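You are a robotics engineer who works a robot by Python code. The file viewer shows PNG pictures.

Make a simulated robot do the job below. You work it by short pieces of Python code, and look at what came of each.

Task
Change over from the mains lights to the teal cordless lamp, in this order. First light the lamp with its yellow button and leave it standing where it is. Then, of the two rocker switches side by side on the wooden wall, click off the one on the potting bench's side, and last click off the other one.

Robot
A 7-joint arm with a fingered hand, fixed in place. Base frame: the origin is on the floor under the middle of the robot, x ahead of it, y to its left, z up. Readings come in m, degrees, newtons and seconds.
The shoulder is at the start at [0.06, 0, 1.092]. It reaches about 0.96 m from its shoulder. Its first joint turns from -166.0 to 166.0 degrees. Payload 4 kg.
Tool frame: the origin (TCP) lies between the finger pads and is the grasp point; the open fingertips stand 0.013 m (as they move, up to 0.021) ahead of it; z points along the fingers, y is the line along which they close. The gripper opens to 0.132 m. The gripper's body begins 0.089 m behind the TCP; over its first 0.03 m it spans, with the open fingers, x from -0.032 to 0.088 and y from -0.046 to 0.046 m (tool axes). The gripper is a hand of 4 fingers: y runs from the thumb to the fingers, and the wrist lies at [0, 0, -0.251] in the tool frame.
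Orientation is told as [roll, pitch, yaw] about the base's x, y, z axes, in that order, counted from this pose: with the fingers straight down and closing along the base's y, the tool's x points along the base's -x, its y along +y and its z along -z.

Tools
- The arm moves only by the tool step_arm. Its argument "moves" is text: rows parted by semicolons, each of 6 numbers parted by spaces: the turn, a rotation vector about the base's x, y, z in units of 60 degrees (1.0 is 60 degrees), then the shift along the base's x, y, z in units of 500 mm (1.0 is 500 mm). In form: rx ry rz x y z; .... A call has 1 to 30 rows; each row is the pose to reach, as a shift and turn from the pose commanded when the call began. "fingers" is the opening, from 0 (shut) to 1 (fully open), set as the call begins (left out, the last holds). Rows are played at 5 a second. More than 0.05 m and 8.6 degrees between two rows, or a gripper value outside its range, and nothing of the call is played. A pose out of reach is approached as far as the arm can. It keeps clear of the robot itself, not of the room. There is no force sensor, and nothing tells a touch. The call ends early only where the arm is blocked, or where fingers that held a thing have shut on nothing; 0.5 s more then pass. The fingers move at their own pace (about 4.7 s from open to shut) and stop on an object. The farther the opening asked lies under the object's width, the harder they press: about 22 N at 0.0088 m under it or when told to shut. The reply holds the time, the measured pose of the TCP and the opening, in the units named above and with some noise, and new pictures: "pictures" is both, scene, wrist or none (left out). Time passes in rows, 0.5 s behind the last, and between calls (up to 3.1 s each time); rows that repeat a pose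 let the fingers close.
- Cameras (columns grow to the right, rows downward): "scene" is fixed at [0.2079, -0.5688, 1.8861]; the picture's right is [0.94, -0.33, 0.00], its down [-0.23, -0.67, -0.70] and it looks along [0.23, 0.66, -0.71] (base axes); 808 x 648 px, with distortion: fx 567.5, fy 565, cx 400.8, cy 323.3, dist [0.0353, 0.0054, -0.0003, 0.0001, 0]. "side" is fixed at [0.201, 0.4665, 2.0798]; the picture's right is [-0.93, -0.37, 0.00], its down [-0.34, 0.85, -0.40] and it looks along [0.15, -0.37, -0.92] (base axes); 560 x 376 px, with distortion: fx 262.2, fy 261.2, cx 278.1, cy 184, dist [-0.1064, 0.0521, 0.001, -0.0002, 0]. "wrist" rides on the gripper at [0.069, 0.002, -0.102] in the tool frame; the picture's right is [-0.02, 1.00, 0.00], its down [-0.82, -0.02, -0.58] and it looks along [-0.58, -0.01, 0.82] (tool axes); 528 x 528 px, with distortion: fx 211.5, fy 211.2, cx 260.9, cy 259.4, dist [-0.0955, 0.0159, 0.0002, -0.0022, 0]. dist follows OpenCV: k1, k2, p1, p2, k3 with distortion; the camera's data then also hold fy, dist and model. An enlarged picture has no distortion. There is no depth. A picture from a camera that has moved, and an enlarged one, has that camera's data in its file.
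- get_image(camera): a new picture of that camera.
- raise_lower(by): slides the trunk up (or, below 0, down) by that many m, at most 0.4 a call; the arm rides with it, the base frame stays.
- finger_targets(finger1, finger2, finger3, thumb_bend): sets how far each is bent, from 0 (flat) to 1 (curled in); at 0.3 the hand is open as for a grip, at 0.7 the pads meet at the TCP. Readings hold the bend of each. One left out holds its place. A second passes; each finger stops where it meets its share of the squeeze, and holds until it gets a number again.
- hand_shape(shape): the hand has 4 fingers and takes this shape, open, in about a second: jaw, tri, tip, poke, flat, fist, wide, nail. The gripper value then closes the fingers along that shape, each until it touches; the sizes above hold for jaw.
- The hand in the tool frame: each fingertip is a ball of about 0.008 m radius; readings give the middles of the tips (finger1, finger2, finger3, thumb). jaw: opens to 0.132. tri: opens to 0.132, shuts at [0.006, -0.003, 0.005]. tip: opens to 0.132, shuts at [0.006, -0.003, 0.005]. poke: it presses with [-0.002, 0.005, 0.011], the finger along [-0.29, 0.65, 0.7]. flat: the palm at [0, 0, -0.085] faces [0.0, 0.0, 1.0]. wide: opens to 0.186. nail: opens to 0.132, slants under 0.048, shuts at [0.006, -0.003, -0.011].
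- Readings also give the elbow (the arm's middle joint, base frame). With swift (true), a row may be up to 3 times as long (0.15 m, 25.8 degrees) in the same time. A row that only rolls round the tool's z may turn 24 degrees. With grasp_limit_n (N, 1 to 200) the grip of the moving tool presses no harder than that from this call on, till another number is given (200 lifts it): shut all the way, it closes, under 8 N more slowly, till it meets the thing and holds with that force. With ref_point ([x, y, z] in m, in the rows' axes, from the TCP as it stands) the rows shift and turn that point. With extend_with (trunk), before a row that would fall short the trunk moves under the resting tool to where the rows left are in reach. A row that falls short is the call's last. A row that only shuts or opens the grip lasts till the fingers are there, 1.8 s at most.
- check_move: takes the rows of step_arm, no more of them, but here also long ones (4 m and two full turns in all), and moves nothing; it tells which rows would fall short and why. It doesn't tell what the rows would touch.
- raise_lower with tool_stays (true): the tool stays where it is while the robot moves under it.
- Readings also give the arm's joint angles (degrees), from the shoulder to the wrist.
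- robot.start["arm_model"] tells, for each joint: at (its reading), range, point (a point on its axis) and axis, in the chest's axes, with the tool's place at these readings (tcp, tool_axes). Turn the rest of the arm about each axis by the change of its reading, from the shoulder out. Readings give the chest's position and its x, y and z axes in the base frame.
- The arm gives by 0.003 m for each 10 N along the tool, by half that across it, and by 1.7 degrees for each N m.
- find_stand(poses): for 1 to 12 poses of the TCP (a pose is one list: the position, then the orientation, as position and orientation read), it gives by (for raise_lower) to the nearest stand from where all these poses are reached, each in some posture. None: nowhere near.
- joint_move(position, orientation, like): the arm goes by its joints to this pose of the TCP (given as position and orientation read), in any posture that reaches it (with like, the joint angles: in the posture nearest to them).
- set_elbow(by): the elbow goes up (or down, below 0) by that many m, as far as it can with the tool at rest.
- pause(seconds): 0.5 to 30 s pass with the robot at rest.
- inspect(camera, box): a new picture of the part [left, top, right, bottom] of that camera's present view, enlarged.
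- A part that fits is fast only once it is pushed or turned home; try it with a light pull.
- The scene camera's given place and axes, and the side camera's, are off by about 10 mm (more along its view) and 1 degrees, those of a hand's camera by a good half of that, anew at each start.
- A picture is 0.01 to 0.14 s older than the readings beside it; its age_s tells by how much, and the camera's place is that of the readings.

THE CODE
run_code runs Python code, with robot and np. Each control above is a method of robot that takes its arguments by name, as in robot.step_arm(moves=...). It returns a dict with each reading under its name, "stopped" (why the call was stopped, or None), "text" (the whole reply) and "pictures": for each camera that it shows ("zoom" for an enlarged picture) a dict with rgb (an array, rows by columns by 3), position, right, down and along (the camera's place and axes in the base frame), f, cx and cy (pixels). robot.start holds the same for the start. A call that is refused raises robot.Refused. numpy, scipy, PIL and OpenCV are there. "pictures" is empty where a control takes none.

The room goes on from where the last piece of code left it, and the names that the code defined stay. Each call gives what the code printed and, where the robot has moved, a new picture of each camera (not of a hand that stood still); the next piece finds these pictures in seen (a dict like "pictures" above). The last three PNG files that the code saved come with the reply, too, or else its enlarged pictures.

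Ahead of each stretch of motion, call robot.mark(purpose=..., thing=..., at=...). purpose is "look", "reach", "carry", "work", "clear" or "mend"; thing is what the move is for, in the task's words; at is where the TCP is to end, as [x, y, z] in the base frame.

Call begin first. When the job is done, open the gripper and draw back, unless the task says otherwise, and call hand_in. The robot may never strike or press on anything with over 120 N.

Request:
begin()

```text
The code runs in /workdir/runs/start0.
clock: 0.0
position: [0.3202, 0.2617, 1.2992]
orientation: [0.0, 0.0, 0.0]
grip_width: 0.132
shape: jaw
bend: [0.3, 0.3, 0.3, 0.3]
fingertips: [[0.0174, 0.0737, 0.0047], [-0.0181, 0.0741, 0.0053], [-0.018, -0.0738, 0.0055], [0.0184, -0.0744, 0.0052]]
joint angles: [-43.5, 1.7, 1.7, 79.1, -0.1, 99.2, -44.9]
elbow: [0.0952, 0.0331, 1.4594]
trunk travel left (down, up): [-0.537, 0.053]
chest position: [0.0008, -0.0001, 1.091]
chest axes: [[1.0, 0.0004, -0.0001], [-0.0004, 1.0, -0.0001], [0.0001, 0.0001, 1.0]]
at 0 s; pictures: scene, wrist, side
```

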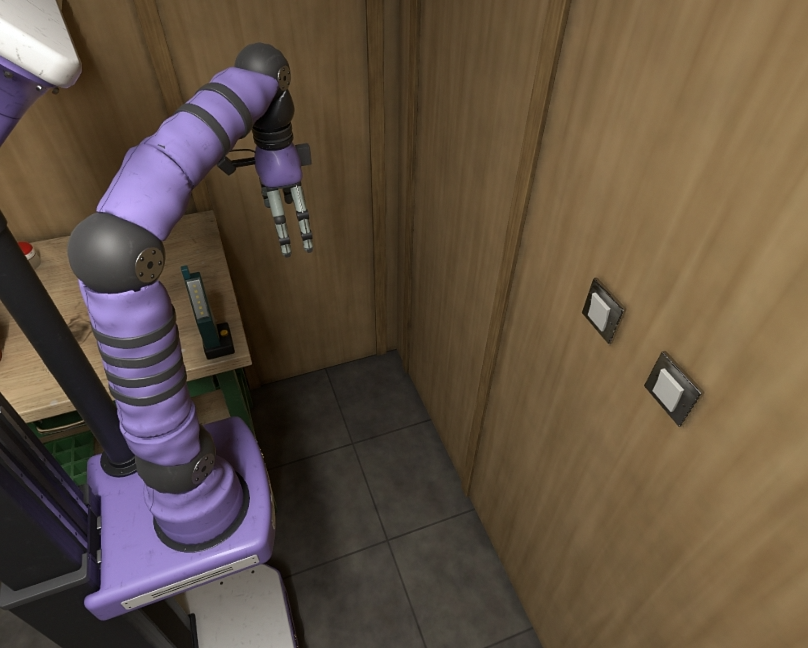

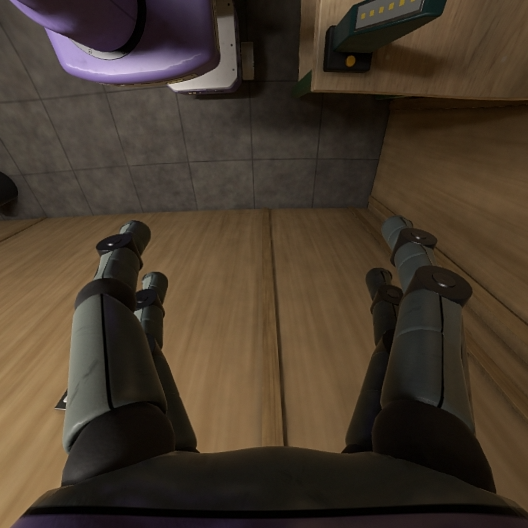

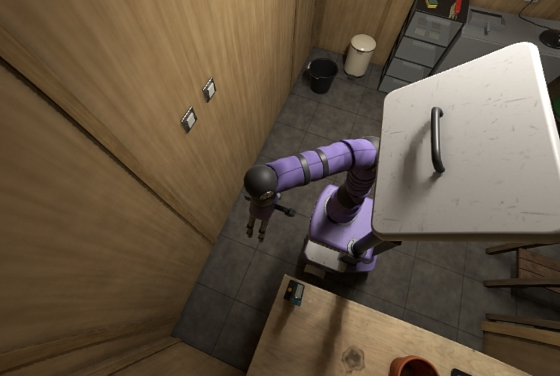

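```python
import json
print({k:v for k,v in robot.start.items() if k not in('pictures','text')})
for c,p in robot.start['pictures'].items():
    print(c,{k:v for k,v in p.items() if k!='rgb'})
z1=robot.inspect(camera='scene',box=[160,255,270,365])
z2=robot.inspect(camera='scene',box=[560,265,720,435])
z3=robot.inspect(camera='wrist',box=[310,0,450,100])
for z in (z1,z2,z3):
    print(z['text']); print({k:(v if k!='rgb' else v.shape) for k,v in z['pictures']['zoom'].items()})
```

```text
{'stopped': None, 'clock': 0.0, 'position': [0.3202, 0.2617, 1.2992], 'orientation': [0.0, 0.0, 0.0], 'grip_width': 0.132, 'shape': 'jaw', 'bend': [0.3, 0.3, 0.3, 0.3], 'fingertips': [[0.0174, 0.0737, 0.0047], [-0.0181, 0.0741, 0.0053], [-0.018, -0.0738, 0.0055], [0.0184, -0.0744, 0.0052]], 'joint angles': [-43.5, 1.7, 1.7, 79.1, -0.1, 99.2, -44.9], 'elbow': [0.0952, 0.0331, 1.4594], 'trunk travel left (down, up)': [-0.537, 0.053], 'chest position': [0.0008, -0.0001, 1.091], 'chest axes': [[1.0, 0.0004, -0.0001], [-0.0004, 1.0, -0.0001], [0.0001, 0.0001, 1.0]], 'arm_model': {'at': [-43.48, 1.74, 1.68, 79.06, -0.05, 99.21, -44.87], 'range': [[-164.0, 164.0], [-84.0, 118.0], [-147.0, 147.0], [2.0, 147.0], [-164.0, 164.0], [-115.0, 115.0], [-172.0, 172.0]], 'point': [[0.0599, -0.0001, -0.1654], [0.0599, -0.0001, 0.0002], [0.0623, 0.0022, 0.111], [0.0944, 0.0342, 0.3685], [0.1638, 0.1039, 0.4225], [0.3202, 0.2611, 0.4585], [0.3202, 0.2611, 0.3885]], 'axis': [[0.0001, 0.0001, -1.0], [-0.6881, 0.7256, 0.0], [0.0219, 0.0208, 0.9995], [-0.709, 0.7052, 0.0009], [0.6962, 0.6998, 0.1601], [-0.7089, 0.7053, 0.0], [0.0001, 0.0001, -1.0]], 'slides': [False, False, False, False, False, False, False], 'tcp': [0.3202, 0.2611, 0.2071], 'tool_axes': [[-1.0, -0.0003, -0.0001], [-0.0003, 1.0, 0.0001], [0.0001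, 0.0001, -1.0]]}}
scene {'position': array([ 0.2079, -0.5688,  1.8861]), 'right': array([ 0.9442, -0.3293,  0.    ]), 'down': array([-0.2347, -0.6728, -0.7016]), 'along': array([ 0.2311,  0.6625, -0.7126]), 'f': 567.5, 'cx': 400.8, 'cy': 323.3, 'fy': 565.0, 'dist': array([ 0.0353,  0.0054, -0.0003,  0.0001,  0.    ]), 'model': 'radial', 'age_s': 0.022}
wrist {'position': array([0.2513, 0.2623, 1.4001]), 'right': array([ 0.0242,  0.9997, -0.001 ]), 'down': array([ 0.8156, -0.0191,  0.5783]), 'along': array([ 0.578 , -0.0147, -0.8159]), 'f': 211.5, 'cx': 260.9, 'cy': 259.4, 'fy': 211.2, 'dist': array([-0.0955,  0.0159,  0.0002, -0.0022,  0.    ]), 'model': 'radial', 'age_s': 0.037}
side {'position': array([0.201 , 0.4665, 2.0798]), 'right': array([-0.9289, -0.3704,  0.    ]), 'down': array([-0.339 ,  0.8502, -0.4028]), 'along': array([ 0.1492, -0.3741, -0.9153]), 'f': 262.2, 'cx': 278.1, 'cy': 184.0, 'fy': 261.2, 'dist': array([-0.1064,  0.0521,  0.001 , -0.0002,  0.    ]), 'model': 'radial', 'age_s': 0.046}
5.88 times; it has an f, cx and cy of its own
{'position': array([ 0.2079, -0.5688,  1.8861]), 'right': array([ 0.9442, -0.3293,  0.    ]), 'down': array([-0.2347, -0.6728, -0.7016]), 'along': array([ 0.2311,  0.6625, -0.7126]), 'f': 3334.4, 'cx': 1490.3, 'cy': 401.8, 'age_s': 0.022, 'rgb': (648, 808, 3)}
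3.81 times; it has an f, cx and cy of its own
{'position': array([ 0.2079, -0.5688,  1.8861]), 'right': array([ 0.9442, -0.3293,  0.    ]), 'down': array([-0.2347, -0.6728, -0.7016]), 'along': array([ 0.2311,  0.6625, -0.7126]), 'f': 2160.5, 'cx': -498.5, 'cy': 222.1, 'age_s': 0.022, 'rgb': (648, 808, 3)}
3.09 times; it has an f, cx and cy of its own
{'position': array([0.2513, 0.2623, 1.4001]), 'right': array([ 0.0242,  0.9997, -0.001 ]), 'down': array([ 0.8156, -0.0191,  0.5783]), 'along': array([ 0.578 , -0.0147, -0.8159]), 'f': 653.2, 'cx': -162.8, 'cy': 986.1, 'age_s': 0.037, 'rgb': (528, 528, 3)}
at 0 s; pictures: 002_zoom.png, 003_zoom.png, 004_zoom.png
```

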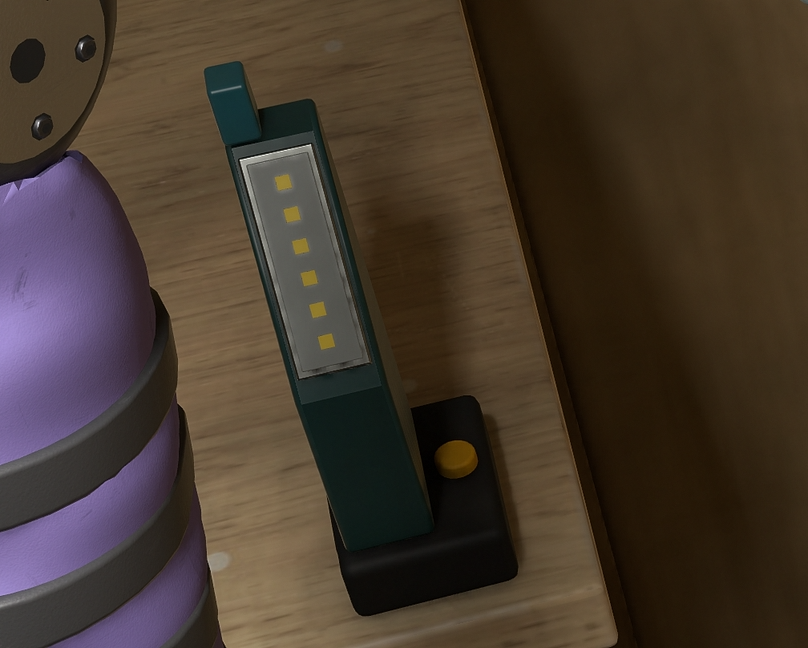

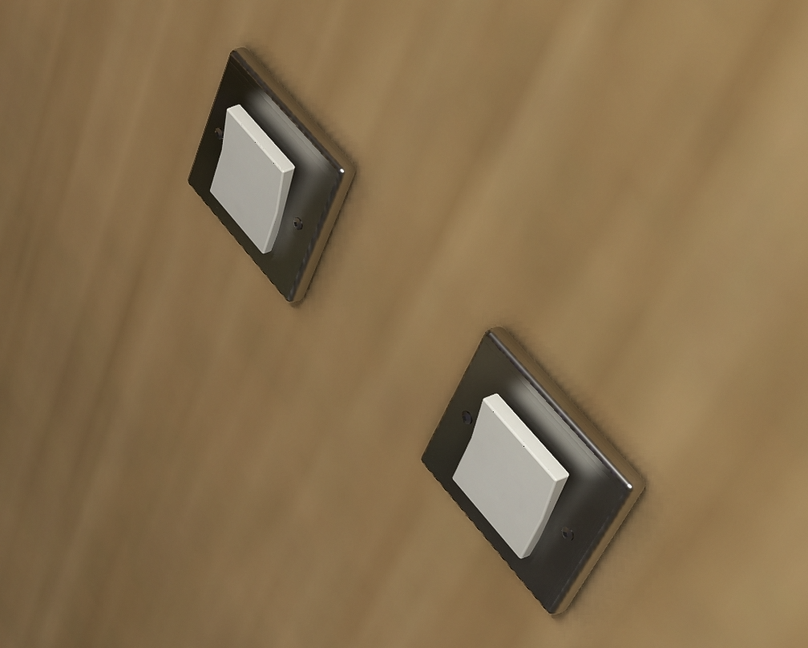

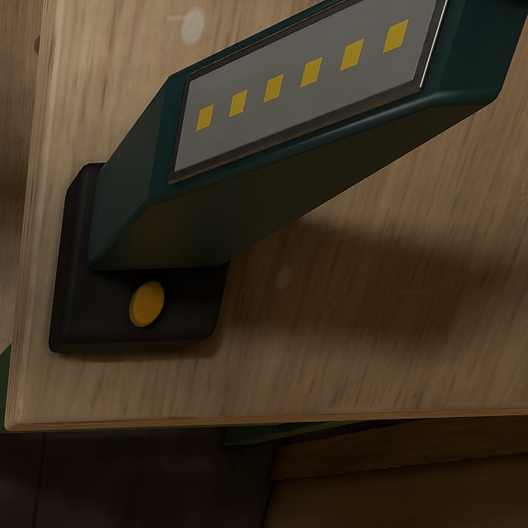

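```python
z4=robot.inspect(camera='side',box=[260,265,335,325])
z5=robot.inspect(camera='side',box=[160,70,240,140])
z6=robot.inspect(camera='wrist',box=[20,360,110,450])
for z in (z4,z5,z6):
    print(z['text']); print({k:(v if k!='rgb' else v.shape) for k,v in z['pictures']['zoom'].items()})
```

```text
5.88 times; it has an f, cx and cy of its own
{'position': array([0.201 , 0.4665, 2.0798]), 'right': array([-0.9289, -0.3704,  0.    ]), 'down': array([-0.339 ,  0.8502, -0.4028]), 'along': array([ 0.1492, -0.3741, -0.9153]), 'f': 1542.0, 'cx': 161.9, 'cy': -482.6, 'age_s': 0.046, 'rgb': (375, 560, 3)}
5.04 times; it has an f, cx and cy of its own
{'position': array([0.201 , 0.4665, 2.0798]), 'right': array([-0.9289, -0.3704,  0.    ]), 'down': array([-0.339 ,  0.8502, -0.4028]), 'along': array([ 0.1492, -0.3741, -0.9153]), 'f': 1322.3, 'cx': 685.3, 'cy': 599.4, 'age_s': 0.046, 'rgb': (375, 560, 3)}
4.53 times; it has an f, cx and cy of its own
{'position': array([0.2513, 0.2623, 1.4001]), 'right': array([ 0.0242,  0.9997, -0.001 ]), 'down': array([ 0.8156, -0.0191,  0.5783]), 'along': array([ 0.578 , -0.0147, -0.8159]), 'f': 959.0, 'cx': 1258.1, 'cy': -481.3, 'age_s': 0.037, 'rgb': (528, 528, 3)}
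at 0 s; pictures: 005_zoom.png, 006_zoom.png, 007_zoom.png
```

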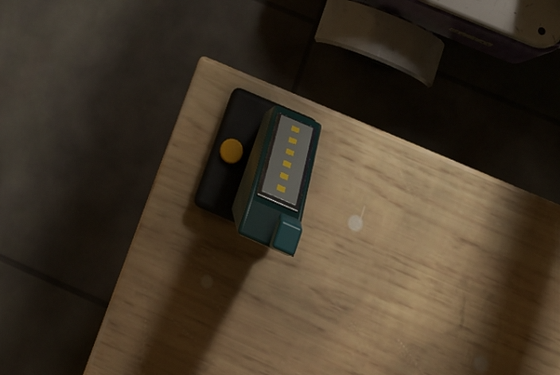

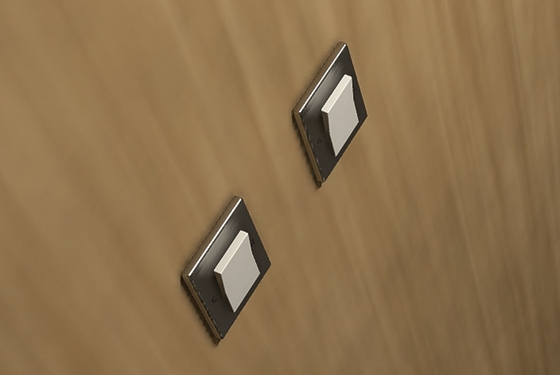

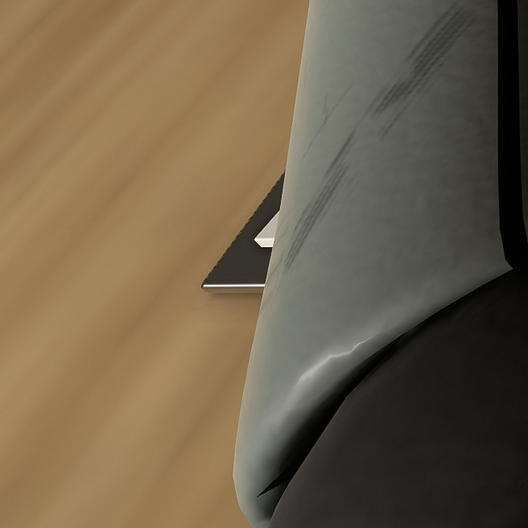

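```python
import cv2
from scipy.spatial.transform import Rotation as Rot
def ray(p,u,v):
    f=p['f'];fy=p.get('fy',f)
    if 'dist' in p and p['dist'] is not None:
        K=np.array([[f,0,p['cx']],[0,fy,p['cy']],[0,0,1]])
        x,y=cv2.undistortPointsIter(np.array([[[u,v]]],float),K,np.array(p['dist']),None,None,(3,100,1e-9))[0,0]
    else: x,y=(u-p['cx'])/f,(v-p['cy'])/fy
    d=np.array(p['along'])+x*np.array(p['right'])+y*np.array(p['down'])
    return np.array(p['position'],float),d/np.linalg.norm(d)
def proj(p,X):
    d=np.array(X,float)-p['position'];x=d@p['right']/(d@p['along']);y=d@p['down']/(d@p['along'])
    if 'dist' in p and p['dist'] is not None:
        k1,k2,p1,p2,k3=p['dist'];r=x*x+y*y;s=1+k1*r+k2*r*r+k3*r**3
        x,y=x*s+2*p1*x*y+p2*(r+2*x*x),y*s+p1*(r+2*y*y)+2*p2*x*y
    return np.array([p['f']*x+p['cx'],p.get('fy',p['f'])*y+p['cy']])
def tri(obs):
    A=np.zeros((3,3));b=np.zeros(3);rs=[ray(*o) for o in obs]
    for o,d in rs:
        M=np.eye(3)-np.outer(d,d);A+=M;b+=M@o
    X=np.linalg.solve(A,b)
    return X.round(4),[round(float(np.linalg.norm(np.cross(X-o,d))),4) for o,d in rs]
Z=[None]+[z['pictures']['zoom'] for z in (z1,z2,z3,z4,z5,z6)]
S=robot.start['pictures']
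pts={
'button':[(Z[1],456,457),(Z[3],149,303),(Z[4],231,150.5)],
'led0':[(Z[1],326,341),(Z[3],205,118),(Z[4],295,129.5)],
'led5':[(Z[1],283,183),(Z[3],395.5,37),(Z[4],281,189)],
'led2':[(Z[1],309,278),(Z[3],273,88),(Z[4],290,152)],
'benchcorner':[(Z[1],616,642),(Z[3],7,426),(Z[4],202,57)],
'swA_top_yp':[(Z[2],227,109),(Z[5],220,274)],
'swA_top_ym':[(Z[2],283,173),(Z[5],248,233)],
'swA_bot_yp':[(Z[2],210,190),(Z[5],235,311)],
'swA_bot_ym':[(Z[2],264,253),(Z[5],260,273)],
'swB_top_yp':[(Z[2],483,399),(Z[5],328,113)],
'swB_top_ym':[(Z[2],556,483),(Z[5],351,76)],
'swB_bot_yp':[(Z[2],453,477),(Z[5],337,156)],
'swB_bot_ym':[(Z[2],521,558),(Z[5],358,121)],
}
for k,o in pts.items(): print(k,*tri(o))
R0=np.array([[-1,0,0],[0,1,0],[0,0,-1.]])
for t in robot.start['fingertips']:
    X=np.array(robot.start['position'])+R0@t
    print(X,[proj(S[c],X).round(1) for c in S])
z7=robot.inspect(camera='scene',box=[240,165,350,275])
z8=robot.inspect(camera='side',box=[225,185,305,250])
for z in (z7,z8):
    Z.append(z['pictures']['zoom'])
    for t in robot.start['fingertips']:
        X=np.array(robot.start['position'])+R0@t
        print(proj(Z[-1],X).round(1))
```

```text
button [0.1509 0.4225 0.9304] [0.0295, 0.0131, 0.0165]
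led0 [0.1205 0.4    1.0224] [0.0287, 0.0129, 0.0161]
led5 [0.1199 0.4378 1.0679] [0.0288, 0.0131, 0.016]
led2 [0.1202 0.4148 1.0409] [0.0286, 0.0129, 0.016]
benchcorner [0.192  0.3679 0.8654] [0.0287, 0.0124, 0.0164]
swA_top_yp [0.7648 0.0027 1.2347] [0.0129, 0.0129]
swA_top_ym [ 0.7652 -0.0408  1.2338] [0.0125, 0.0125]
swA_bot_yp [0.7698 0.0017 1.1828] [0.0134, 0.0134]
swA_bot_ym [ 0.7716 -0.0405  1.1808] [0.0128, 0.0128]
swB_top_yp [ 0.7678 -0.1763  1.2312] [0.0115, 0.0115]
swB_top_ym [ 0.7692 -0.2201  1.2302] [0.0119, 0.0119]
swB_bot_yp [ 0.7734 -0.1763  1.1786] [0.0116, 0.0116]
swB_bot_ym [ 0.7753 -0.2191  1.1773] [0.012, 0.012]
[0.3028 0.3354 1.2945] [array([287.2, 206.1]), array([391.9, 223.4]), array([262.8, 240.6])]
[0.3383 0.3358 1.2939] [array([306.2, 202.7]), array([375. , 271.7]), array([251.9, 236.4])]
[0.3382 0.1879 1.2937] [array([325.6, 249.7]), array([152.8, 275.5]), array([270.6, 194.3])]
[0.3018 0.1873 1.294 ] [array([304.3, 254.2]), array([132.1, 226.7]), array([281.2, 198. ])]
[358.  241.8]
[469.6 221.6]
[582.7 497.6]
[457.8 524.3]
[267.8 319.3]
[205.7 295.3]
[312.7  52.9]
[373.1  74.2]
at 0 s; pictures: 008_zoom.png, 009_zoom.png
```

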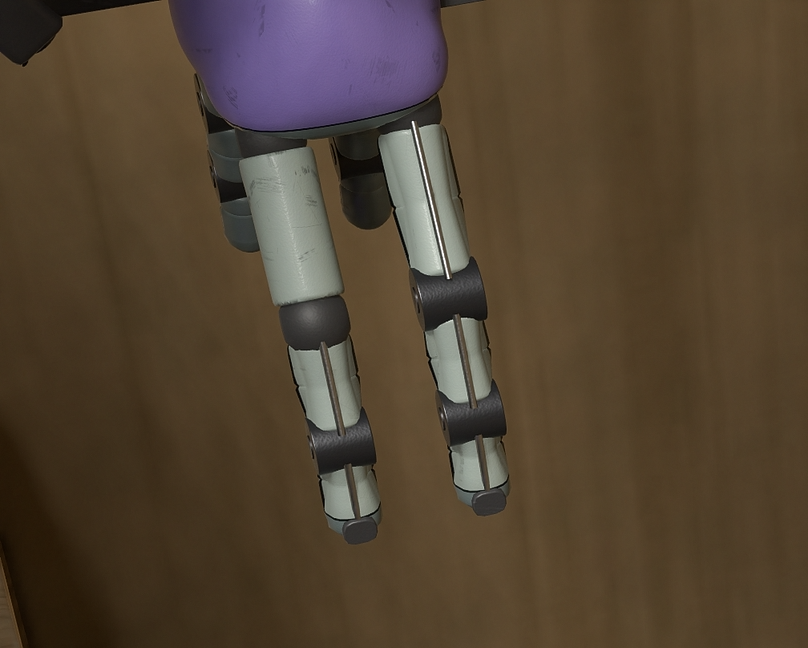

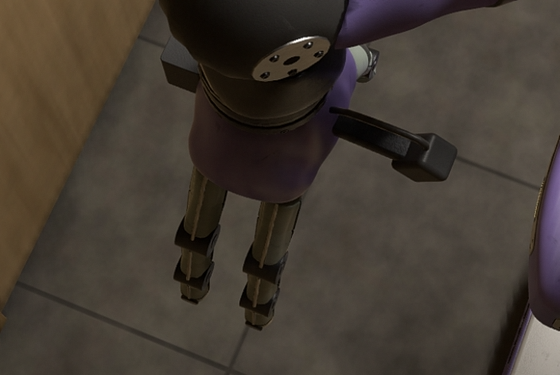

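```python
for cam,box in (('wrist',[95,205,195,305]),('wrist',[345,200,445,300]),('wrist',[150,40,410,230])):
    z=robot.inspect(camera=cam,box=box);Z.append(z['pictures']['zoom']);print(len(Z)-1,z['text'])
    for t in robot.start['fingertips']:
        X=np.array(robot.start['position'])+R0@t
        print(proj(Z[-1],X).round(1))
```

```text
9 4.81 times; it has an f, cx and cy of its own
[1506.1  105.6]
[1413.7  347.7]
[315.8 366.1]
[206.2 123.7]
10 4.56 times; it has an f, cx and cy of its own
[234.2 139.6]
[146.5 369.2]
[-894.9  386.6]
[-998.8  156.7]
11 1.77 times; it has an f, cx and cy of its own
[463.3 448.4]
[429.2 537.7]
[ 24.6 544.4]
[-15.8 455.1]
at 0 s; pictures: 010_zoom.png, 011_zoom.png, 012_zoom.png
```

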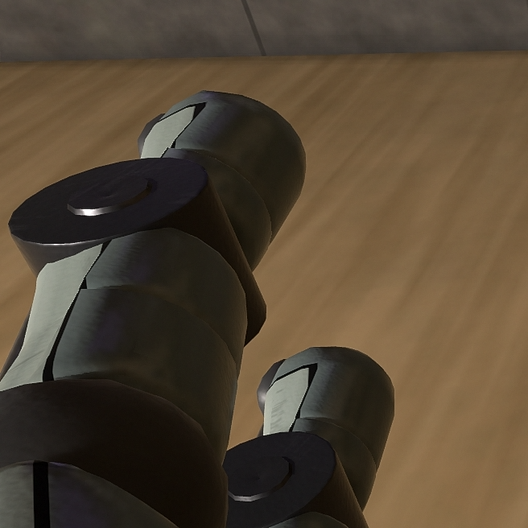

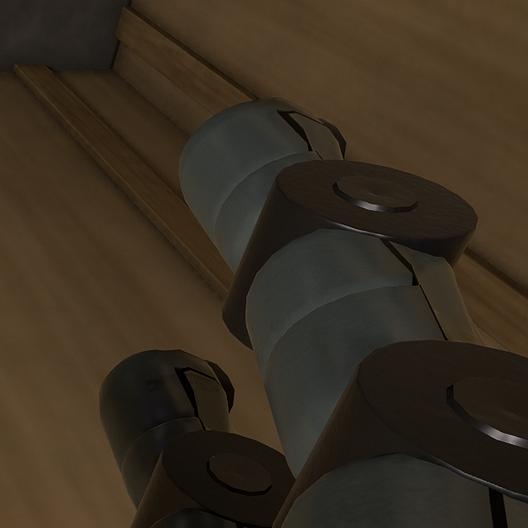

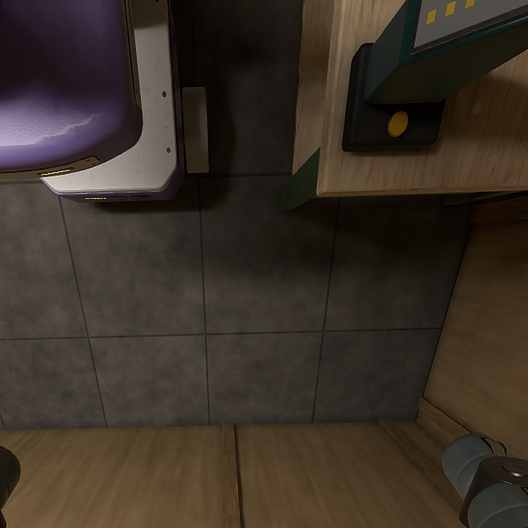

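```python
for cam,box in (('scene',[240,330,560,640]),('side',[160,200,340,376]),('scene',[50,30,330,310])):
    z=robot.inspect(camera=cam,box=box);Z.append(z['pictures']['zoom']);print(len(Z)-1,z['text'])
```

```text
12 2.10 times; it has an f, cx and cy of its own
13 2.01 times; it has an f, cx and cy of its own
14 2.33 times; it has an f, cx and cy of its own
at 0 s; pictures: 013_zoom.png, 014_zoom.png, 015_zoom.png
```

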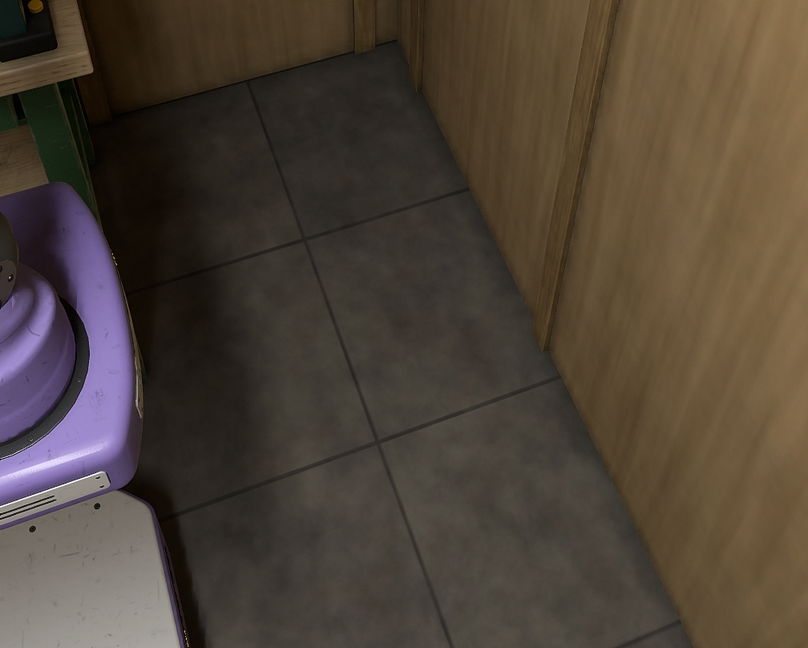

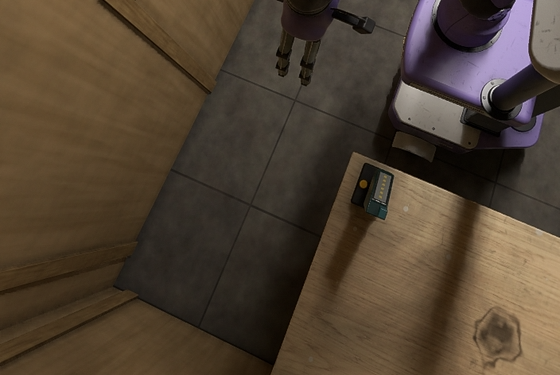

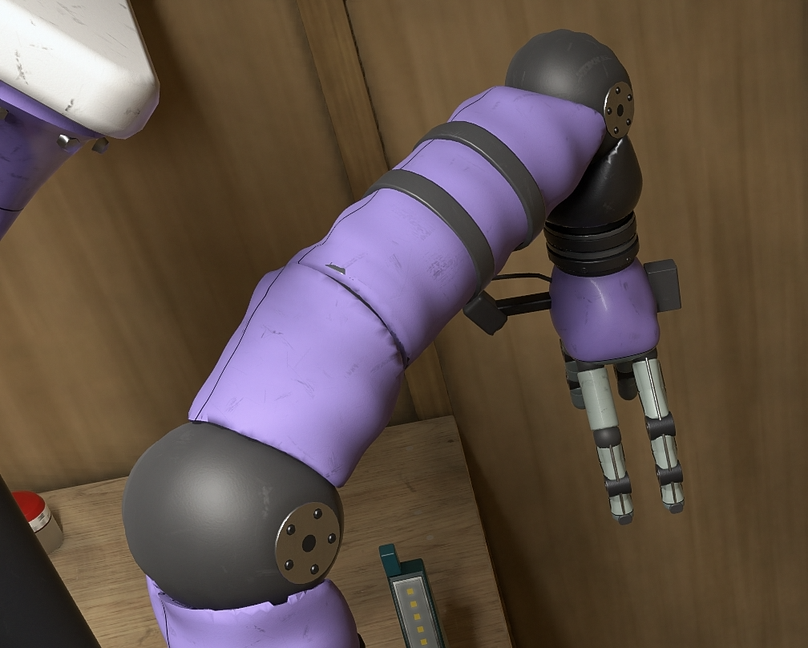

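```python
from scipy.optimize import least_squares
camof={1:'scene',2:'scene',3:'wrist',4:'side',5:'side',6:'wrist',7:'scene',8:'side',9:'wrist',10:'wrist',11:'wrist',12:'scene',13:'side',14:'scene'}
for i,c in camof.items(): Z[i]['cam']=c
for c in S: S[c]['cam']=c
def fix(p,par):
    e=par[p['cam']]
    M=np.array([p['right'],p['down'],p['along']]).T
    U,_,Vt=np.linalg.svd(M);M=U@Vt
    M2=M@Rot.from_rotvec(e[:3]).as_matrix()
    q={k:v for k,v in p.items() if k!='rgb'}
    q['right'],q['down'],q['along']=M2.T
    q['position']=np.array(p['position'])+M@e[3:]
    return q
floor={
'T1':[(Z[12],304,240),(Z[13],249,205),(Z[11],324,330)],
'T2':[(Z[12],377,442),(Z[13],295,100),(Z[11],206,334)],
'T1w':[(Z[12],469,189),(Z[13],172,170),(Z[11],313,423)],
'T2w':[(Z[12],561,377),(Z[13],220,69),(Z[11],209,425)],
'T1l':[(Z[12],247,82),(Z[13],199,327),(Z[11],443,328)],
'cor':[(Z[12],398,41),(Z[13],114,287),(Z[11],416,421)]}
tips=[np.array(robot.start['position'])+R0@t for t in robot.start['fingertips']]
known=[(tips[0],Z[7],247,227,5),(tips[1],Z[7],366,204,5),(tips[2],Z[7],482,486,6),(tips[3],Z[7],354,513,6),
(tips[0],Z[8],259,313,4),(tips[1],Z[8],195,288,4),(tips[3],Z[8],364,62,5),
(tips[3],Z[9],228,160,15),(tips[2],Z[9],331,400,15),(tips[0],Z[10],258,166,15),(tips[1],Z[10],162,400,15),
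(np.array([0.3211,0.2612,1.5495]),Z[14],569,92,4),(np.array([0.0952,0.0338,1.4594]),Z[14],231,516,8),(np.array([0.3211,0.2612,1.5495]),S['side'],260.5,181,1.2)]
def BA(pts,floor,known,verbose=True):
    names=list(pts)+list(floor);allp={**pts,**floor}
    x0=np.concatenate([np.zeros(18)]+[tri(allp[n])[0] for n in names])
    def unpack(x): return {'scene':x[:6],'side':x[6:12],'wrist':x[12:18]},x[18:].reshape(-1,3)
    def res(x):
        par,P=unpack(x);r=[];cache={}
        def F(p):
            if id(p) not in cache: cache[id(p)]=fix(p,par)
            return cache[id(p)]
        for c,s in (('scene',1),('side',1),('wrist',.55)):
            r+=list(par[c]/(s*np.array([.0175]*3+[.008,.008,.015])))
        for n,X in zip(names,P):
            for p,u,v in allp[n]: r+=list((proj(F(p),X)-[u,v])/1.5)
            if n in floor: r.append(X[2]/.002)
        for X,p,u,v,s in known: r+=list((proj(F(p),X)-[u,v])/s)
        return np.array(r)
    sol=least_squares(res,x0,loss='soft_l1',f_scale=2,x_scale=0.01)
    par,P=unpack(sol.x)
    sd=np.sqrt(np.diag(np.linalg.inv(sol.jac.T@sol.jac)))
    if verbose:
        for c in par: print(c,np.degrees(par[c][:3]).round(2),(par[c][3:]*1000).round(1))
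        for n,X,s in zip(names,P,sd[18:].reshape(-1,3)):
            print(n,X.round(4),(s*1000).round(1),[(proj(fix(p,par),X)-[u,v]).round(1).tolist() for p,u,v in allp[n]])
        for X,p,u,v,s in known: print('known',p['cam'],(proj(fix(p,par),X)-[u,v]).round(1))
    return par,dict(zip(names,P))
pts['foot_c1']=[(Z[1],517,577),(Z[3],50,350)]
pts['spot']=[(Z[1],217,561),(Z[3],193,27),(Z[4],355,223)]
pts['top_xp_yp']=[(Z[1],313,100),(Z[4],239,250)]
pts['plA_t_yp']=[(Z[2],233,52),(Z[5],187,275)]
pts['plA_t_ym']=[(Z[2],343,172),(Z[5],241,198)]
pts['plB_t_yp']=[(Z[2],490,332),(Z[5],298,112)]
pts['plB_t_ym']=[(Z[2],630,487),(Z[5],345,44),(Z[6],204,286)]
par,P=BA(pts,floor,known)
```

```text
scene [-0.22  1.29  0.41] [ 4.2 -0.7 13.6]
side [-0.3   0.37  0.04] [-0.1  0.1  0.3]
wrist [0.25 0.06 0.18] [-2.1 -3.1  0.9]
button [0.1583 0.4252 0.9165] [2.1 2.2 2.5] [[0.0, -0.2], [-0.3, 0.2], [0.6, 0.4]]
led0 [0.128  0.4013 1.0127] [1.8 1.9 2.3] [[0.7, 0.3], [0.6, -0.1], [0.6, -0.4]]
led5 [0.1278 0.4393 1.0587] [1.7 1.9 2.2] [[0.4, -0.1], [-0.1, -0.1], [0.4, 0.3]]
led2 [0.1279 0.4161 1.0315] [1.7 1.9 2.2] [[0.2, 0.2], [0.4, 0.1], [0.4, -0.3]]
benchcorner [0.1992 0.3703 0.8483] [2.3 2.3 2.5] [[-0.6, -0.3], [-1.7, 0.8], [-0.0, 1.3]]
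swA_top_yp [ 0.7779 -0.0063  1.221 ] [2.9 2.9 2.9] [[0.2, -0.1], [0.3, 0.3]]
swA_top_ym [ 0.7773 -0.05    1.2211] [3. 3. 3.] [[0.0, -0.0], [0.0, 0.0]]
swA_bot_yp [ 0.7834 -0.0071  1.1685] [2.9 3.  3. ] [[0.1, -0.0], [0.1, 0.1]]
swA_bot_ym [ 0.7843 -0.0496  1.1673] [3.1 3.1 3.1] [[-0.3, 0.2], [-0.5, -0.4]]
swB_top_yp [ 0.7771 -0.1856  1.2207] [3.4 3.4 3.4] [[-0.3, 0.2], [-0.5, -0.5]]
swB_top_ym [ 0.7773 -0.2293  1.2202] [3.5 3.5 3.5] [[0.2, -0.1], [0.4, 0.4]]
swB_bot_yp [ 0.7835 -0.1857  1.1675] [3.5 3.4 3.5] [[-0.6, 0.4], [-1.3, -1.1]]
swB_bot_ym [ 0.7843 -0.2284  1.1666] [3.6 3.6 3.6] [[-0.2, 0.2], [-0.5, -0.4]]
foot_c1 [0.1694 0.3847 0.8837] [2.2 2.4 2.8] [[0.3, -0.0], [0.1, -0.3]]
spot [0.059  0.4356 0.8814] [2.4 2.5 2.9] [[-0.1, 0.2], [0.6, 0.3], [0.4, -0.5]]
top_xp_yp [0.1429 0.4805 1.0606] [1.9 2.1 2.2] [[-1.8, 0.4], [-4.5, -0.8]]
plA_t_yp [0.7897 0.0128 1.2361] [2.9 2.9 2.9] [[0.9, -0.6], [1.5, 1.3]]
plA_t_ym [ 0.7895 -0.0696  1.2357] [3.1 3.1 3.1] [[0.1, -0.1], [0.2, 0.2]]
plB_t_yp [ 0.7901 -0.1661  1.2351] [3.3 3.4 3.3] [[0.1, -0.1], [0.2, 0.1]]
plB_t_ym [ 0.789  -0.248   1.2354] [3.4 3.5 3.3] [[-0.1, -0.0], [0.2, -0.7], [0.2, -0.1]]
T1 [ 0.4763  0.608  -0.    ] [6.5 6.2 2. ] [[0.4, -0.1], [1.7, 0.6], [0.1, 0.7]]
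T2 [4.758e-01 2.091e-01 2.000e-04] [6.4 5.7 2. ] [[0.3, 0.3], [0.1, 0.6], [0.4, -0.1]]
T1w [7.999e-01 6.075e-01 1.000e-04] [7.1 6.6 2. ] [[-0.1, 0.3], [-1.0, 0.0], [-0.1, -0.6]]
T2w [8.003e-01 2.072e-01 2.000e-04] [7.1 6.1 2. ] [[0.2, 0.5], [0.1, 0.4], [0.9, 0.2]]
T1l [4.7670e-01 1.0044e+00 1.0000e-04] [7.  7.2 2. ] [[0.4, -0.3], [0.1, 0.7], [-1.0, -0.6]]
cor [ 8.0280e-01  1.0055e+00 -1.0000e-04] [7.6 7.6 2. ] [[-0.4, -0.3], [-0.7, -0.8], [-0.1, -0.5]]
known scene [ 3.9 -3.5]
known scene [-0.9 -1.2]
known scene [-1.1 -3. ]
known scene [-0.9 -2.3]
known side [-0.2 -1.8]
known side [ 1.6 -0.7]
known side [-0.1  4.1]
known wrist [-9.8 -3.9]
known wrist [-4.2 -4.2]
known wrist [-2.8  0.8]
known wrist [ 2.7 -5.8]
known scene [2.3 6.4]
known scene [4.2 2.8]
known side [-0.1  0.8]
at 0 s; pictures: none, as the robot has not moved
```

```python
robot.mark(purpose='reach',thing="the teal cordless lamp's yellow button",at=[0.16,0.425,0.96])
r=robot.hand_shape(shape='poke');print(r['text'])
for cam,box in (('scene',[220,130,350,260]),('side',[225,185,305,250])):
    z=robot.inspect(camera=cam,box=box);Z.append(z['pictures']['zoom']);Z[-1]['cam']=cam;print(len(Z)-1,z['text'])
    for t in r['fingertips']:
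        X=np.array(r['position'])+R0@t
        print(proj(fix(Z[-1],par),X).round(1))
```

```text
clock: 1.6
position: [0.3202, 0.2617, 1.2992]
orientation: [0.0, 0.0, 0.0]
grip_width: 0.0
shape: poke
bend: [0.79, 0.8, 0.8, 0.31]
fingertips: [[0.0182, 0.0103, -0.0296], [-0.0178, 0.0096, -0.0315], [-0.0174, -0.01, -0.0307], [0.001, 0.0003, 0.0037]]
joint angles: [-43.5, 1.7, 1.7, 79.1, -0.1, 99.2, -44.9]
elbow: [0.0952, 0.0331, 1.4594]
trunk travel left (down, up): [-0.537, 0.053]
chest position: [0.0008, -0.0001, 1.091]
chest axes: [[1.0, 0.0004, -0.0001], [-0.0004, 1.0, -0.0001], [0.0001, 0.0001, 1.0]]
15 4.99 times; it has an f, cx and cy of its own
[342.4 377.2]
[446.9 353.5]
[459.2 386.8]
[412.  464.9]
16 5.70 times; it has an f, cx and cy of its own
[304.5 184.5]
[241.  157.5]
[256.6 125. ]
[283.8 173.8]
at 2 s; pictures: scene, wrist, side, 017_zoom.png, 018_zoom.png
```

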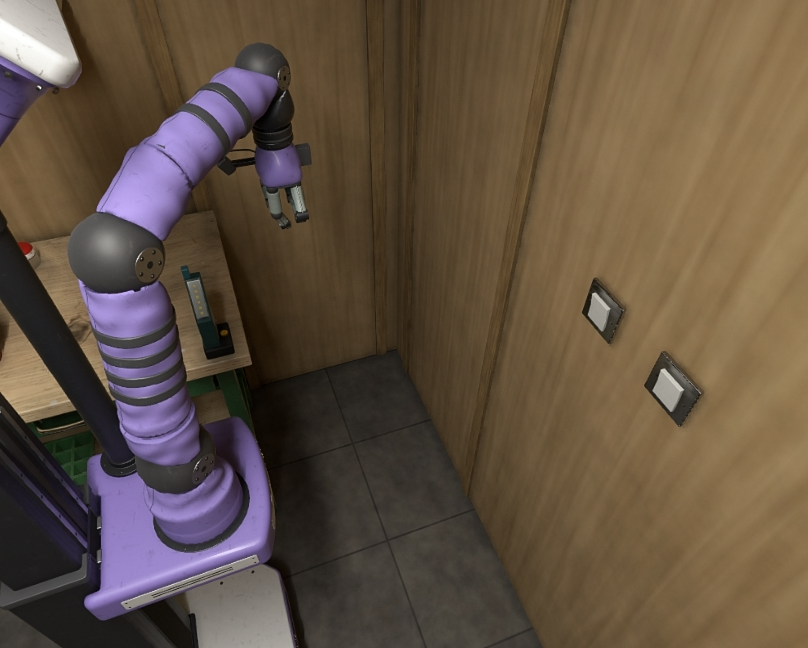

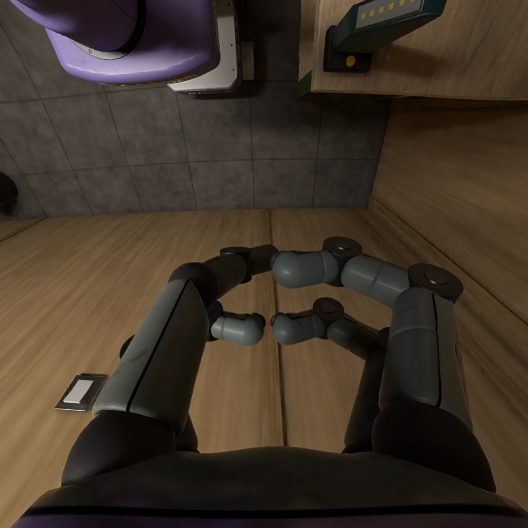

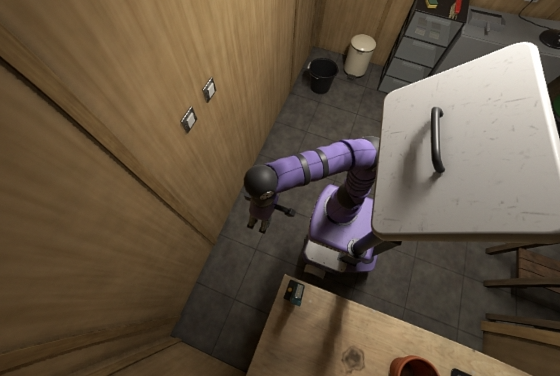

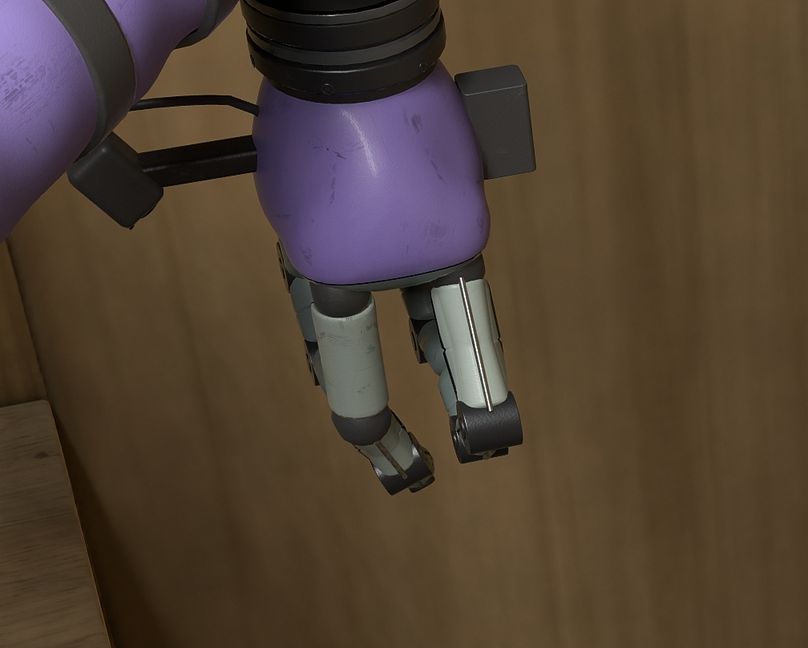

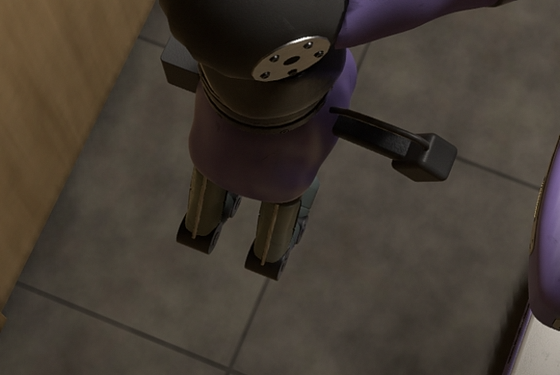

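```python
for cam,box in (('wrist',[150,200,470,380]),('wrist',[40,355,125,430])):
    z=robot.inspect(camera=cam,box=box);Z.append(z['pictures']['zoom']);Z[-1]['cam']=cam;print(len(Z)-1,z['text'])
def onplane(p,u,v,ax,val):
    o,d=ray(fix(p,par),u,v);return o+d*(val-o[ax])/d[ax]
W=seen['wrist'];W['cam']='wrist'
p0=np.array(r['position'])
for n,u,v,x in (('f1 dip',342,244,.028),('f1 pip',435,278,.029),('f2 dip',329,306,-.008),('f1 tip',290,268,.018),('th dip',236,250,.017),('th pip',190,283,.018),('f3 pip',132,347,-.007)):
    print(n,(R0.T@(onplane(W,u,v,0,p0[0]-x)-p0)).round(4))
for n,p,u,v,ax,val in (('colbase ym',Z[3],91,268,0,.143),('colbase yp',Z[3],223,265,0,.143),('shoulder',Z[3],148,203,0,.143),('top ym',Z[3],432,103,0,.143),('top yp',Z[3],494,103,0,.143),
    ('colbase ym',Z[1],433,531,0,.143),('shoulder',Z[1],385,386,0,.143),('top ym',Z[1],317,132,0,.143),('top yp',Z[1],314,100,0,.143),
    ('foot',Z[4],237,89,2,.909),('foot',Z[4],195,203,2,.909),('foot',Z[1],476,397,2,.909),('foot',Z[1],510,540,2,.909)):
    print(n,onplane(p,u,v,ax,val).round(4))
print(tri([(fix(Z[3],par),91,268),(fix(Z[1],par),433,531)]))
print(tri([(fix(Z[3],par),148,203),(fix(Z[1],par),385,386)]))
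print(tri([(fix(Z[3],par),494,103),(fix(Z[1],par),314,100)]))
```

```text
17 1.48 times; it has an f, cx and cy of its own
18 4.84 times; it has an f, cx and cy of its own
f1 dip [ 0.028   0.0295 -0.028 ]
f1 pip [ 0.029   0.0526 -0.0511]
f2 dip [-0.008   0.0303 -0.0275]
f1 tip [ 0.018   0.0092 -0.0297]
th dip [ 0.017  -0.0146 -0.0134]
th pip [ 0.018  -0.03   -0.0378]
f3 pip [-0.007  -0.0579 -0.0499]
colbase ym [0.143  0.395  0.9082]
colbase yp [0.143  0.4642 0.9051]
shoulder [0.143  0.3921 0.9911]
top ym [0.143  0.4542 1.064 ]
top yp [0.143  0.4751 1.0624]
colbase ym [0.143  0.4039 0.9008]
shoulder [0.143  0.3974 0.988 ]
top ym [0.143  0.4585 1.063 ]
top yp [0.143  0.4934 1.0504]
foot [0.1687 0.3852 0.909 ]
foot [0.1699 0.4656 0.909 ]
foot [0.1702 0.4638 0.909 ]
foot [0.1709 0.3809 0.909 ]
(array([0.1436, 0.3944, 0.9104]), [0.0001, 0.0001])
(array([0.1435, 0.3913, 0.9936]), [0.0001, 0.0001])
(array([0.1445, 0.4721, 1.0671]), [0.0, 0.0])
at 2 s; pictures: 020_zoom.png, 021_zoom.png
```

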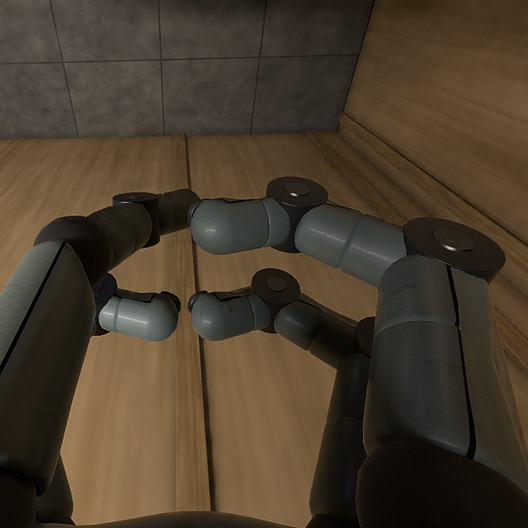

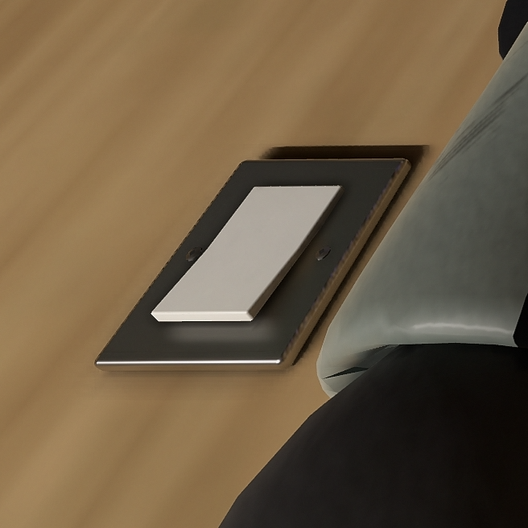

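```python
TIP=np.array([0.001,0.0003,0.0037])
sph=[]
def seg(a,b,ra,rb,n=4):
    for t in np.linspace(0,1,n): sph.append((*(np.array(a)*(1-t)+np.array(b)*t),ra*(1-t)+rb*t))
seg((.008,-.015,-.0125),(.018,-.031,-.038),.011,.011);seg((.018,-.031,-.038),(.018,-.03,-.085),.011,.013)
for sx,sy in ((1,1),(-1,1),(-1,-1)):
    seg((sx*.018,sy*.01,-.03),(sx*.018,sy*.03,-.028),.009,.013);seg((sx*.018,sy*.03,-.028),(sx*.018,sy*.055,-.05),.013,.016);seg((sx*.018,sy*.055,-.05),(sx*.018,sy*.032,-.088),.016,.014)
for x in (-.035,.035):
    for y in (-.046,.046):
        for z in (-.087,-.138): sph.append((x,y,z,0))
for y in (-.02,.02):
    for z in (-.089,-.13): sph.append((.09,y,z,0))
    for z in (-.12,-.16): sph.append((-.055,y,z,0))
seg((0,0,-.15),(0,0,-.251),.04,.05)
sph=np.array(sph)
def boxd(Pn,lo,hi):
    q=np.maximum(np.array(lo)-Pn,Pn-np.array(hi));return np.linalg.norm(np.maximum(q,0),axis=1)+np.minimum(q.max(1),0)
def clear(R,tip):
    Pn=(sph[:,:3]-TIP)@R.T+tip
    a=boxd(Pn,(.11,.39,.88),(.144,.474,1.075))-sph[:,3]
    b=boxd(Pn,(.11,.384,.88),(.171,.466,.911))-sph[:,3]
    c=boxd(Pn,(-1,.37,.8),(.2,1,.882))-sph[:,3]
    return a.min(),b.min(),c.min()
btn=np.array([0.1583,0.4252,0.9165])
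out=[]
for pitch in range(20,61,5):
  for roll in range(-30,41,10):
    for spin in range(-180,180,15):
        R=Rot.from_euler('y',pitch,degrees=True).as_matrix()@Rot.from_euler('x',roll,degrees=True).as_matrix()@Rot.from_euler('z',spin,degrees=True).as_matrix()@R0
        c=clear(R,btn+[0,0,.004])
        out.append((min(c),pitch,roll,spin,np.round(c,4),np.degrees(Rot.from_matrix(R@R0.T).magnitude()).round(),(R@[-.29,.65,.7]).round(2)))
for spin in range(-180,180,15):
    print(max([o for o in out if o[3]==spin],key=lambda o:o[0])[1:])
for o in out:
    if o[3] in(0,30,45,60) and o[2] in (-10,0,10) and o[1] in (30,35,40,45): print(o[1:])
```

```text
(40, 0, -180, array([0.0071, 0.0067, 0.0354]), np.float64(180.0), array([-0.67, -0.65, -0.35]))
(50, 10, -165, array([0.0116, 0.0088, 0.0244]), np.float64(171.0), array([-0.69, -0.57, -0.44]))
(55, 10, -150, array([0.0111, 0.0107, 0.017 ]), np.float64(158.0), array([-0.62, -0.58, -0.53]))
(60, 0, -135, array([0.0113, 0.0117, 0.0129]), np.float64(141.0), array([-0.48, -0.66, -0.57]))
(60, 0, -120, array([0.0109, 0.0125, 0.0116]), np.float64(129.0), array([-0.4 , -0.58, -0.71]))
(60, 0, -105, array([0.0108, 0.0141, 0.0117]), np.float64(116.0), array([-0.33, -0.45, -0.83]))
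(60, 10, -90, array([0.0103, 0.0122, 0.0104]), np.float64(109.0), array([-0.32, -0.16, -0.93]))
(60, 10, -75, array([0.0092, 0.0143, 0.0097]), np.float64(98.0), array([-0.26,  0.01, -0.96]))
(60, 0, -60, array([0.009 , 0.0126, 0.0111]), np.float64(83.0), array([-0.25,  0.07, -0.96]))
(60, 0, -45, array([0.0094, 0.0131, 0.0117]), np.float64(74.0), array([-0.27,  0.25, -0.93]))
(60, -10, -30, array([0.0117, 0.0109, 0.0116]), np.float64(65.0), array([-0.37,  0.29, -0.88]))
(60, 0, -15, array([0.012 , 0.0128, 0.0188]), np.float64(62.0), array([-0.38,  0.55, -0.74]))
(60, 0, 0, array([0.0138, 0.0127, 0.0249]), np.float64(60.0), array([-0.46,  0.65, -0.6 ]))
(50, 0, 15, array([0.0101, 0.0111, 0.0258]), np.float64(52.0), array([-0.46,  0.7 , -0.54]))
(55, -10, 30, array([0.0075, 0.0084, 0.0195]), np.float64(65.0), array([-0.71,  0.58, -0.41]))
(60, -20, 45, array([0.0079, 0.0058, 0.0119]), np.float64(82.0), array([-0.89,  0.39, -0.22]))
(55, -20, 60, array([0.0041, 0.0049, 0.0132]), np.float64(88.0), array([-0.94,  0.3 , -0.15]))
(55, -20, 75, array([0.003 , 0.0031, 0.0114]), np.float64(100.0), array([-0.98,  0.18, -0.01]))
(55, -20, 90, array([0.0029, 0.0017, 0.0107]), np.float64(112.0), array([-0.99,  0.03,  0.1 ]))
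(50, 0, 105, array([0.0023, 0.0016, 0.0252]), np.float64(113.0), array([-0.99,  0.11,  0.09]))
(50, 0, 120, array([0.0029, 0.0016, 0.0251]), np.float64(126.0), array([-0.99, -0.07,  0.09]))
(50, 10, 135, array([0.002 , 0.0024, 0.0263]), np.float64(135.0), array([-0.99, -0.13,  0.04]))
(50, 10, 150, array([0.0029, 0.0031, 0.0283]), np.float64(149.0), array([-0.95, -0.29, -0.05]))
(50, 10, 165, array([0.0053, 0.0043, 0.031 ]), np.float64(162.0), array([-0.89, -0.42, -0.16]))
(30, -10, 0, array([-0.0154,  0.0151,  0.0386]), np.float64(32.0), array([-0.15,  0.52, -0.84]))
(30, -10, 30, array([-0.0151,  0.014 ,  0.0393]), np.float64(45.0), array([-0.47,  0.58, -0.67]))
(30, -10, 45, array([-0.0215,  0.0118,  0.0365]), np.float64(57.0), array([-0.62,  0.53, -0.57]))
(30, -10, 60, array([-0.0247,  0.0101,  0.0347]), np.float64(69.0), array([-0.76,  0.45, -0.47]))
(30, 0, 0, array([-0.0164,  0.016 ,  0.0435]), np.float64(30.0), array([-0.1 ,  0.65, -0.75]))
(30, 0, 30, array([-0.0113,  0.0117,  0.0372]), np.float64(42.0), array([-0.41,  0.71, -0.57]))
(30, 0, 45, array([-0.0188,  0.0096,  0.0357]), np.float64(54.0), array([-0.57,  0.66, -0.48]))
(30, 0, 60, array([-0.0232,  0.008 ,  0.0354]), np.float64(66.0), array([-0.71,  0.58, -0.4 ]))
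(30, 10, 0, array([-0.0154,  0.0135,  0.0385]), np.float64(32.0), array([-0.04,  0.76, -0.64]))
(30, 10, 30, array([-0.0083,  0.009 ,  0.0342]), np.float64(41.0), array([-0.35,  0.82, -0.45]))
(30, 10, 45, array([-0.0169,  0.007 ,  0.034 ]), np.float64(52.0), array([-0.51,  0.78, -0.37]))
(30, 10, 60, array([-0.0225,  0.0056,  0.0344]), np.float64(65.0), array([-0.66,  0.69, -0.3 ]))
(35, -10, 0, array([-0.0082,  0.0137,  0.036 ]), np.float64(36.0), array([-0.22,  0.52, -0.82]))
(35, -10, 30, array([-0.0097,  0.013 ,  0.0355]), np.float64(49.0), array([-0.53,  0.58, -0.62]))
(35, -10, 45, array([-0.0156,  0.0106,  0.0326]), np.float64(60.0), array([-0.67,  0.53, -0.51]))
(35, -10, 60, array([-0.0184,  0.0088,  0.0307]), np.float64(72.0), array([-0.8 ,  0.45, -0.41]))
(35, 0, 0, array([-0.0054,  0.0158,  0.0406]), np.float64(35.0), array([-0.16,  0.65, -0.74]))
(35, 0, 30, array([-0.0054,  0.0109,  0.0334]), np.float64(46.0), array([-0.46,  0.71, -0.53]))
(35, 0, 45, array([-0.0124,  0.0085,  0.0318]), np.float64(56.0), array([-0.61,  0.66, -0.43]))
(35, 0, 60, array([-0.0167,  0.0068,  0.0313]), np.float64(69.0), array([-0.74,  0.58, -0.33]))
(35, 10, 0, array([-0.0043,  0.0134,  0.0359]), np.float64(36.0), array([-0.09,  0.76, -0.64]))
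(35, 10, 30, array([-0.0033,  0.0083,  0.0306]), np.float64(45.0), array([-0.39,  0.82, -0.42]))
(35, 10, 45, array([-0.0102,  0.006 ,  0.0301]), np.float64(55.0), array([-0.54,  0.78, -0.32]))
(35, 10, 60, array([-0.0159,  0.0043,  0.0311]), np.float64(67.0), array([-0.68,  0.69, -0.24]))
(40, -10, 0, array([0.0026, 0.0124, 0.0333]), np.float64(41.0), array([-0.29,  0.52, -0.8 ]))
(40, -10, 30, array([-0.0043,  0.0119,  0.0315]), np.float64(53.0), array([-0.58,  0.58, -0.57]))
(40, -10, 45, array([-0.0095,  0.0094,  0.0285]), np.float64(63.0), array([-0.71,  0.53, -0.45]))
(40, -10, 60, array([-0.0119,  0.0075,  0.0267]), np.float64(75.0), array([-0.83,  0.45, -0.34]))
(40, 0, 0, array([0.0057, 0.0154, 0.0376]), np.float64(40.0), array([-0.23,  0.65, -0.72]))
(40, 0, 30, array([-0.001 ,  0.0099,  0.0296]), np.float64(50.0), array([-0.51,  0.71, -0.49]))
(40, 0, 45, array([-0.006 ,  0.0073,  0.0277]), np.float64(60.0), array([-0.64,  0.66, -0.37]))
(40, 0, 60, array([-0.01  ,  0.0055,  0.0273]), np.float64(71.0), array([-0.77,  0.58, -0.27]))
(40, 10, 0, array([0.0027, 0.0123, 0.0332]), np.float64(41.0), array([-0.15,  0.76, -0.63]))
(40, 10, 30, array([0.0006, 0.0075, 0.0269]), np.float64(48.0), array([-0.42,  0.82, -0.39]))
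(40, 10, 45, array([-0.0036,  0.0049,  0.0262]), np.float64(58.0), array([-0.56,  0.78, -0.28]))
(40, 10, 60, array([-0.0091,  0.0031,  0.0271]), np.float64(69.0), array([-0.7 ,  0.69, -0.18]))
(45, -10, 0, array([0.0077, 0.011 , 0.0305]), np.float64(46.0), array([-0.36,  0.52, -0.77]))
(45, -10, 30, array([0.0003, 0.0108, 0.0276]), np.float64(57.0), array([-0.63,  0.58, -0.52]))
(45, -10, 45, array([-0.0034,  0.0081,  0.0244]), np.float64(66.0), array([-0.75,  0.53, -0.39]))
(45, -10, 60, array([-0.0054,  0.0061,  0.0226]), np.float64(77.0), array([-0.85,  0.45, -0.26]))
(45, 0, 0, array([0.0098, 0.0149, 0.0345]), np.float64(45.0), array([-0.29,  0.65, -0.7 ]))
(45, 0, 30, array([0.0028, 0.0088, 0.0257]), np.float64(54.0), array([-0.55,  0.71, -0.44]))
(45, 0, 45, array([0.0004, 0.0061, 0.0237]), np.float64(63.0), array([-0.67,  0.66, -0.31]))
(45, 0, 60, array([-0.0032,  0.0042,  0.0231]), np.float64(74.0), array([-0.79,  0.58, -0.2 ]))
(45, 10, 0, array([0.0078, 0.0109, 0.0304]), np.float64(46.0), array([-0.2 ,  0.76, -0.61]))
(45, 10, 30, array([0.0046, 0.0066, 0.0232]), np.float64(52.0), array([-0.45,  0.82, -0.35]))
(45, 10, 45, array([0.0011, 0.0037, 0.0222]), np.float64(61.0), array([-0.59,  0.78, -0.23]))
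(45, 10, 60, array([-0.0023,  0.0018,  0.0229]), np.float64(71.0), array([-0.71,  0.69, -0.12]))
at 2 s; pictures: none, as the robot has not moved
```

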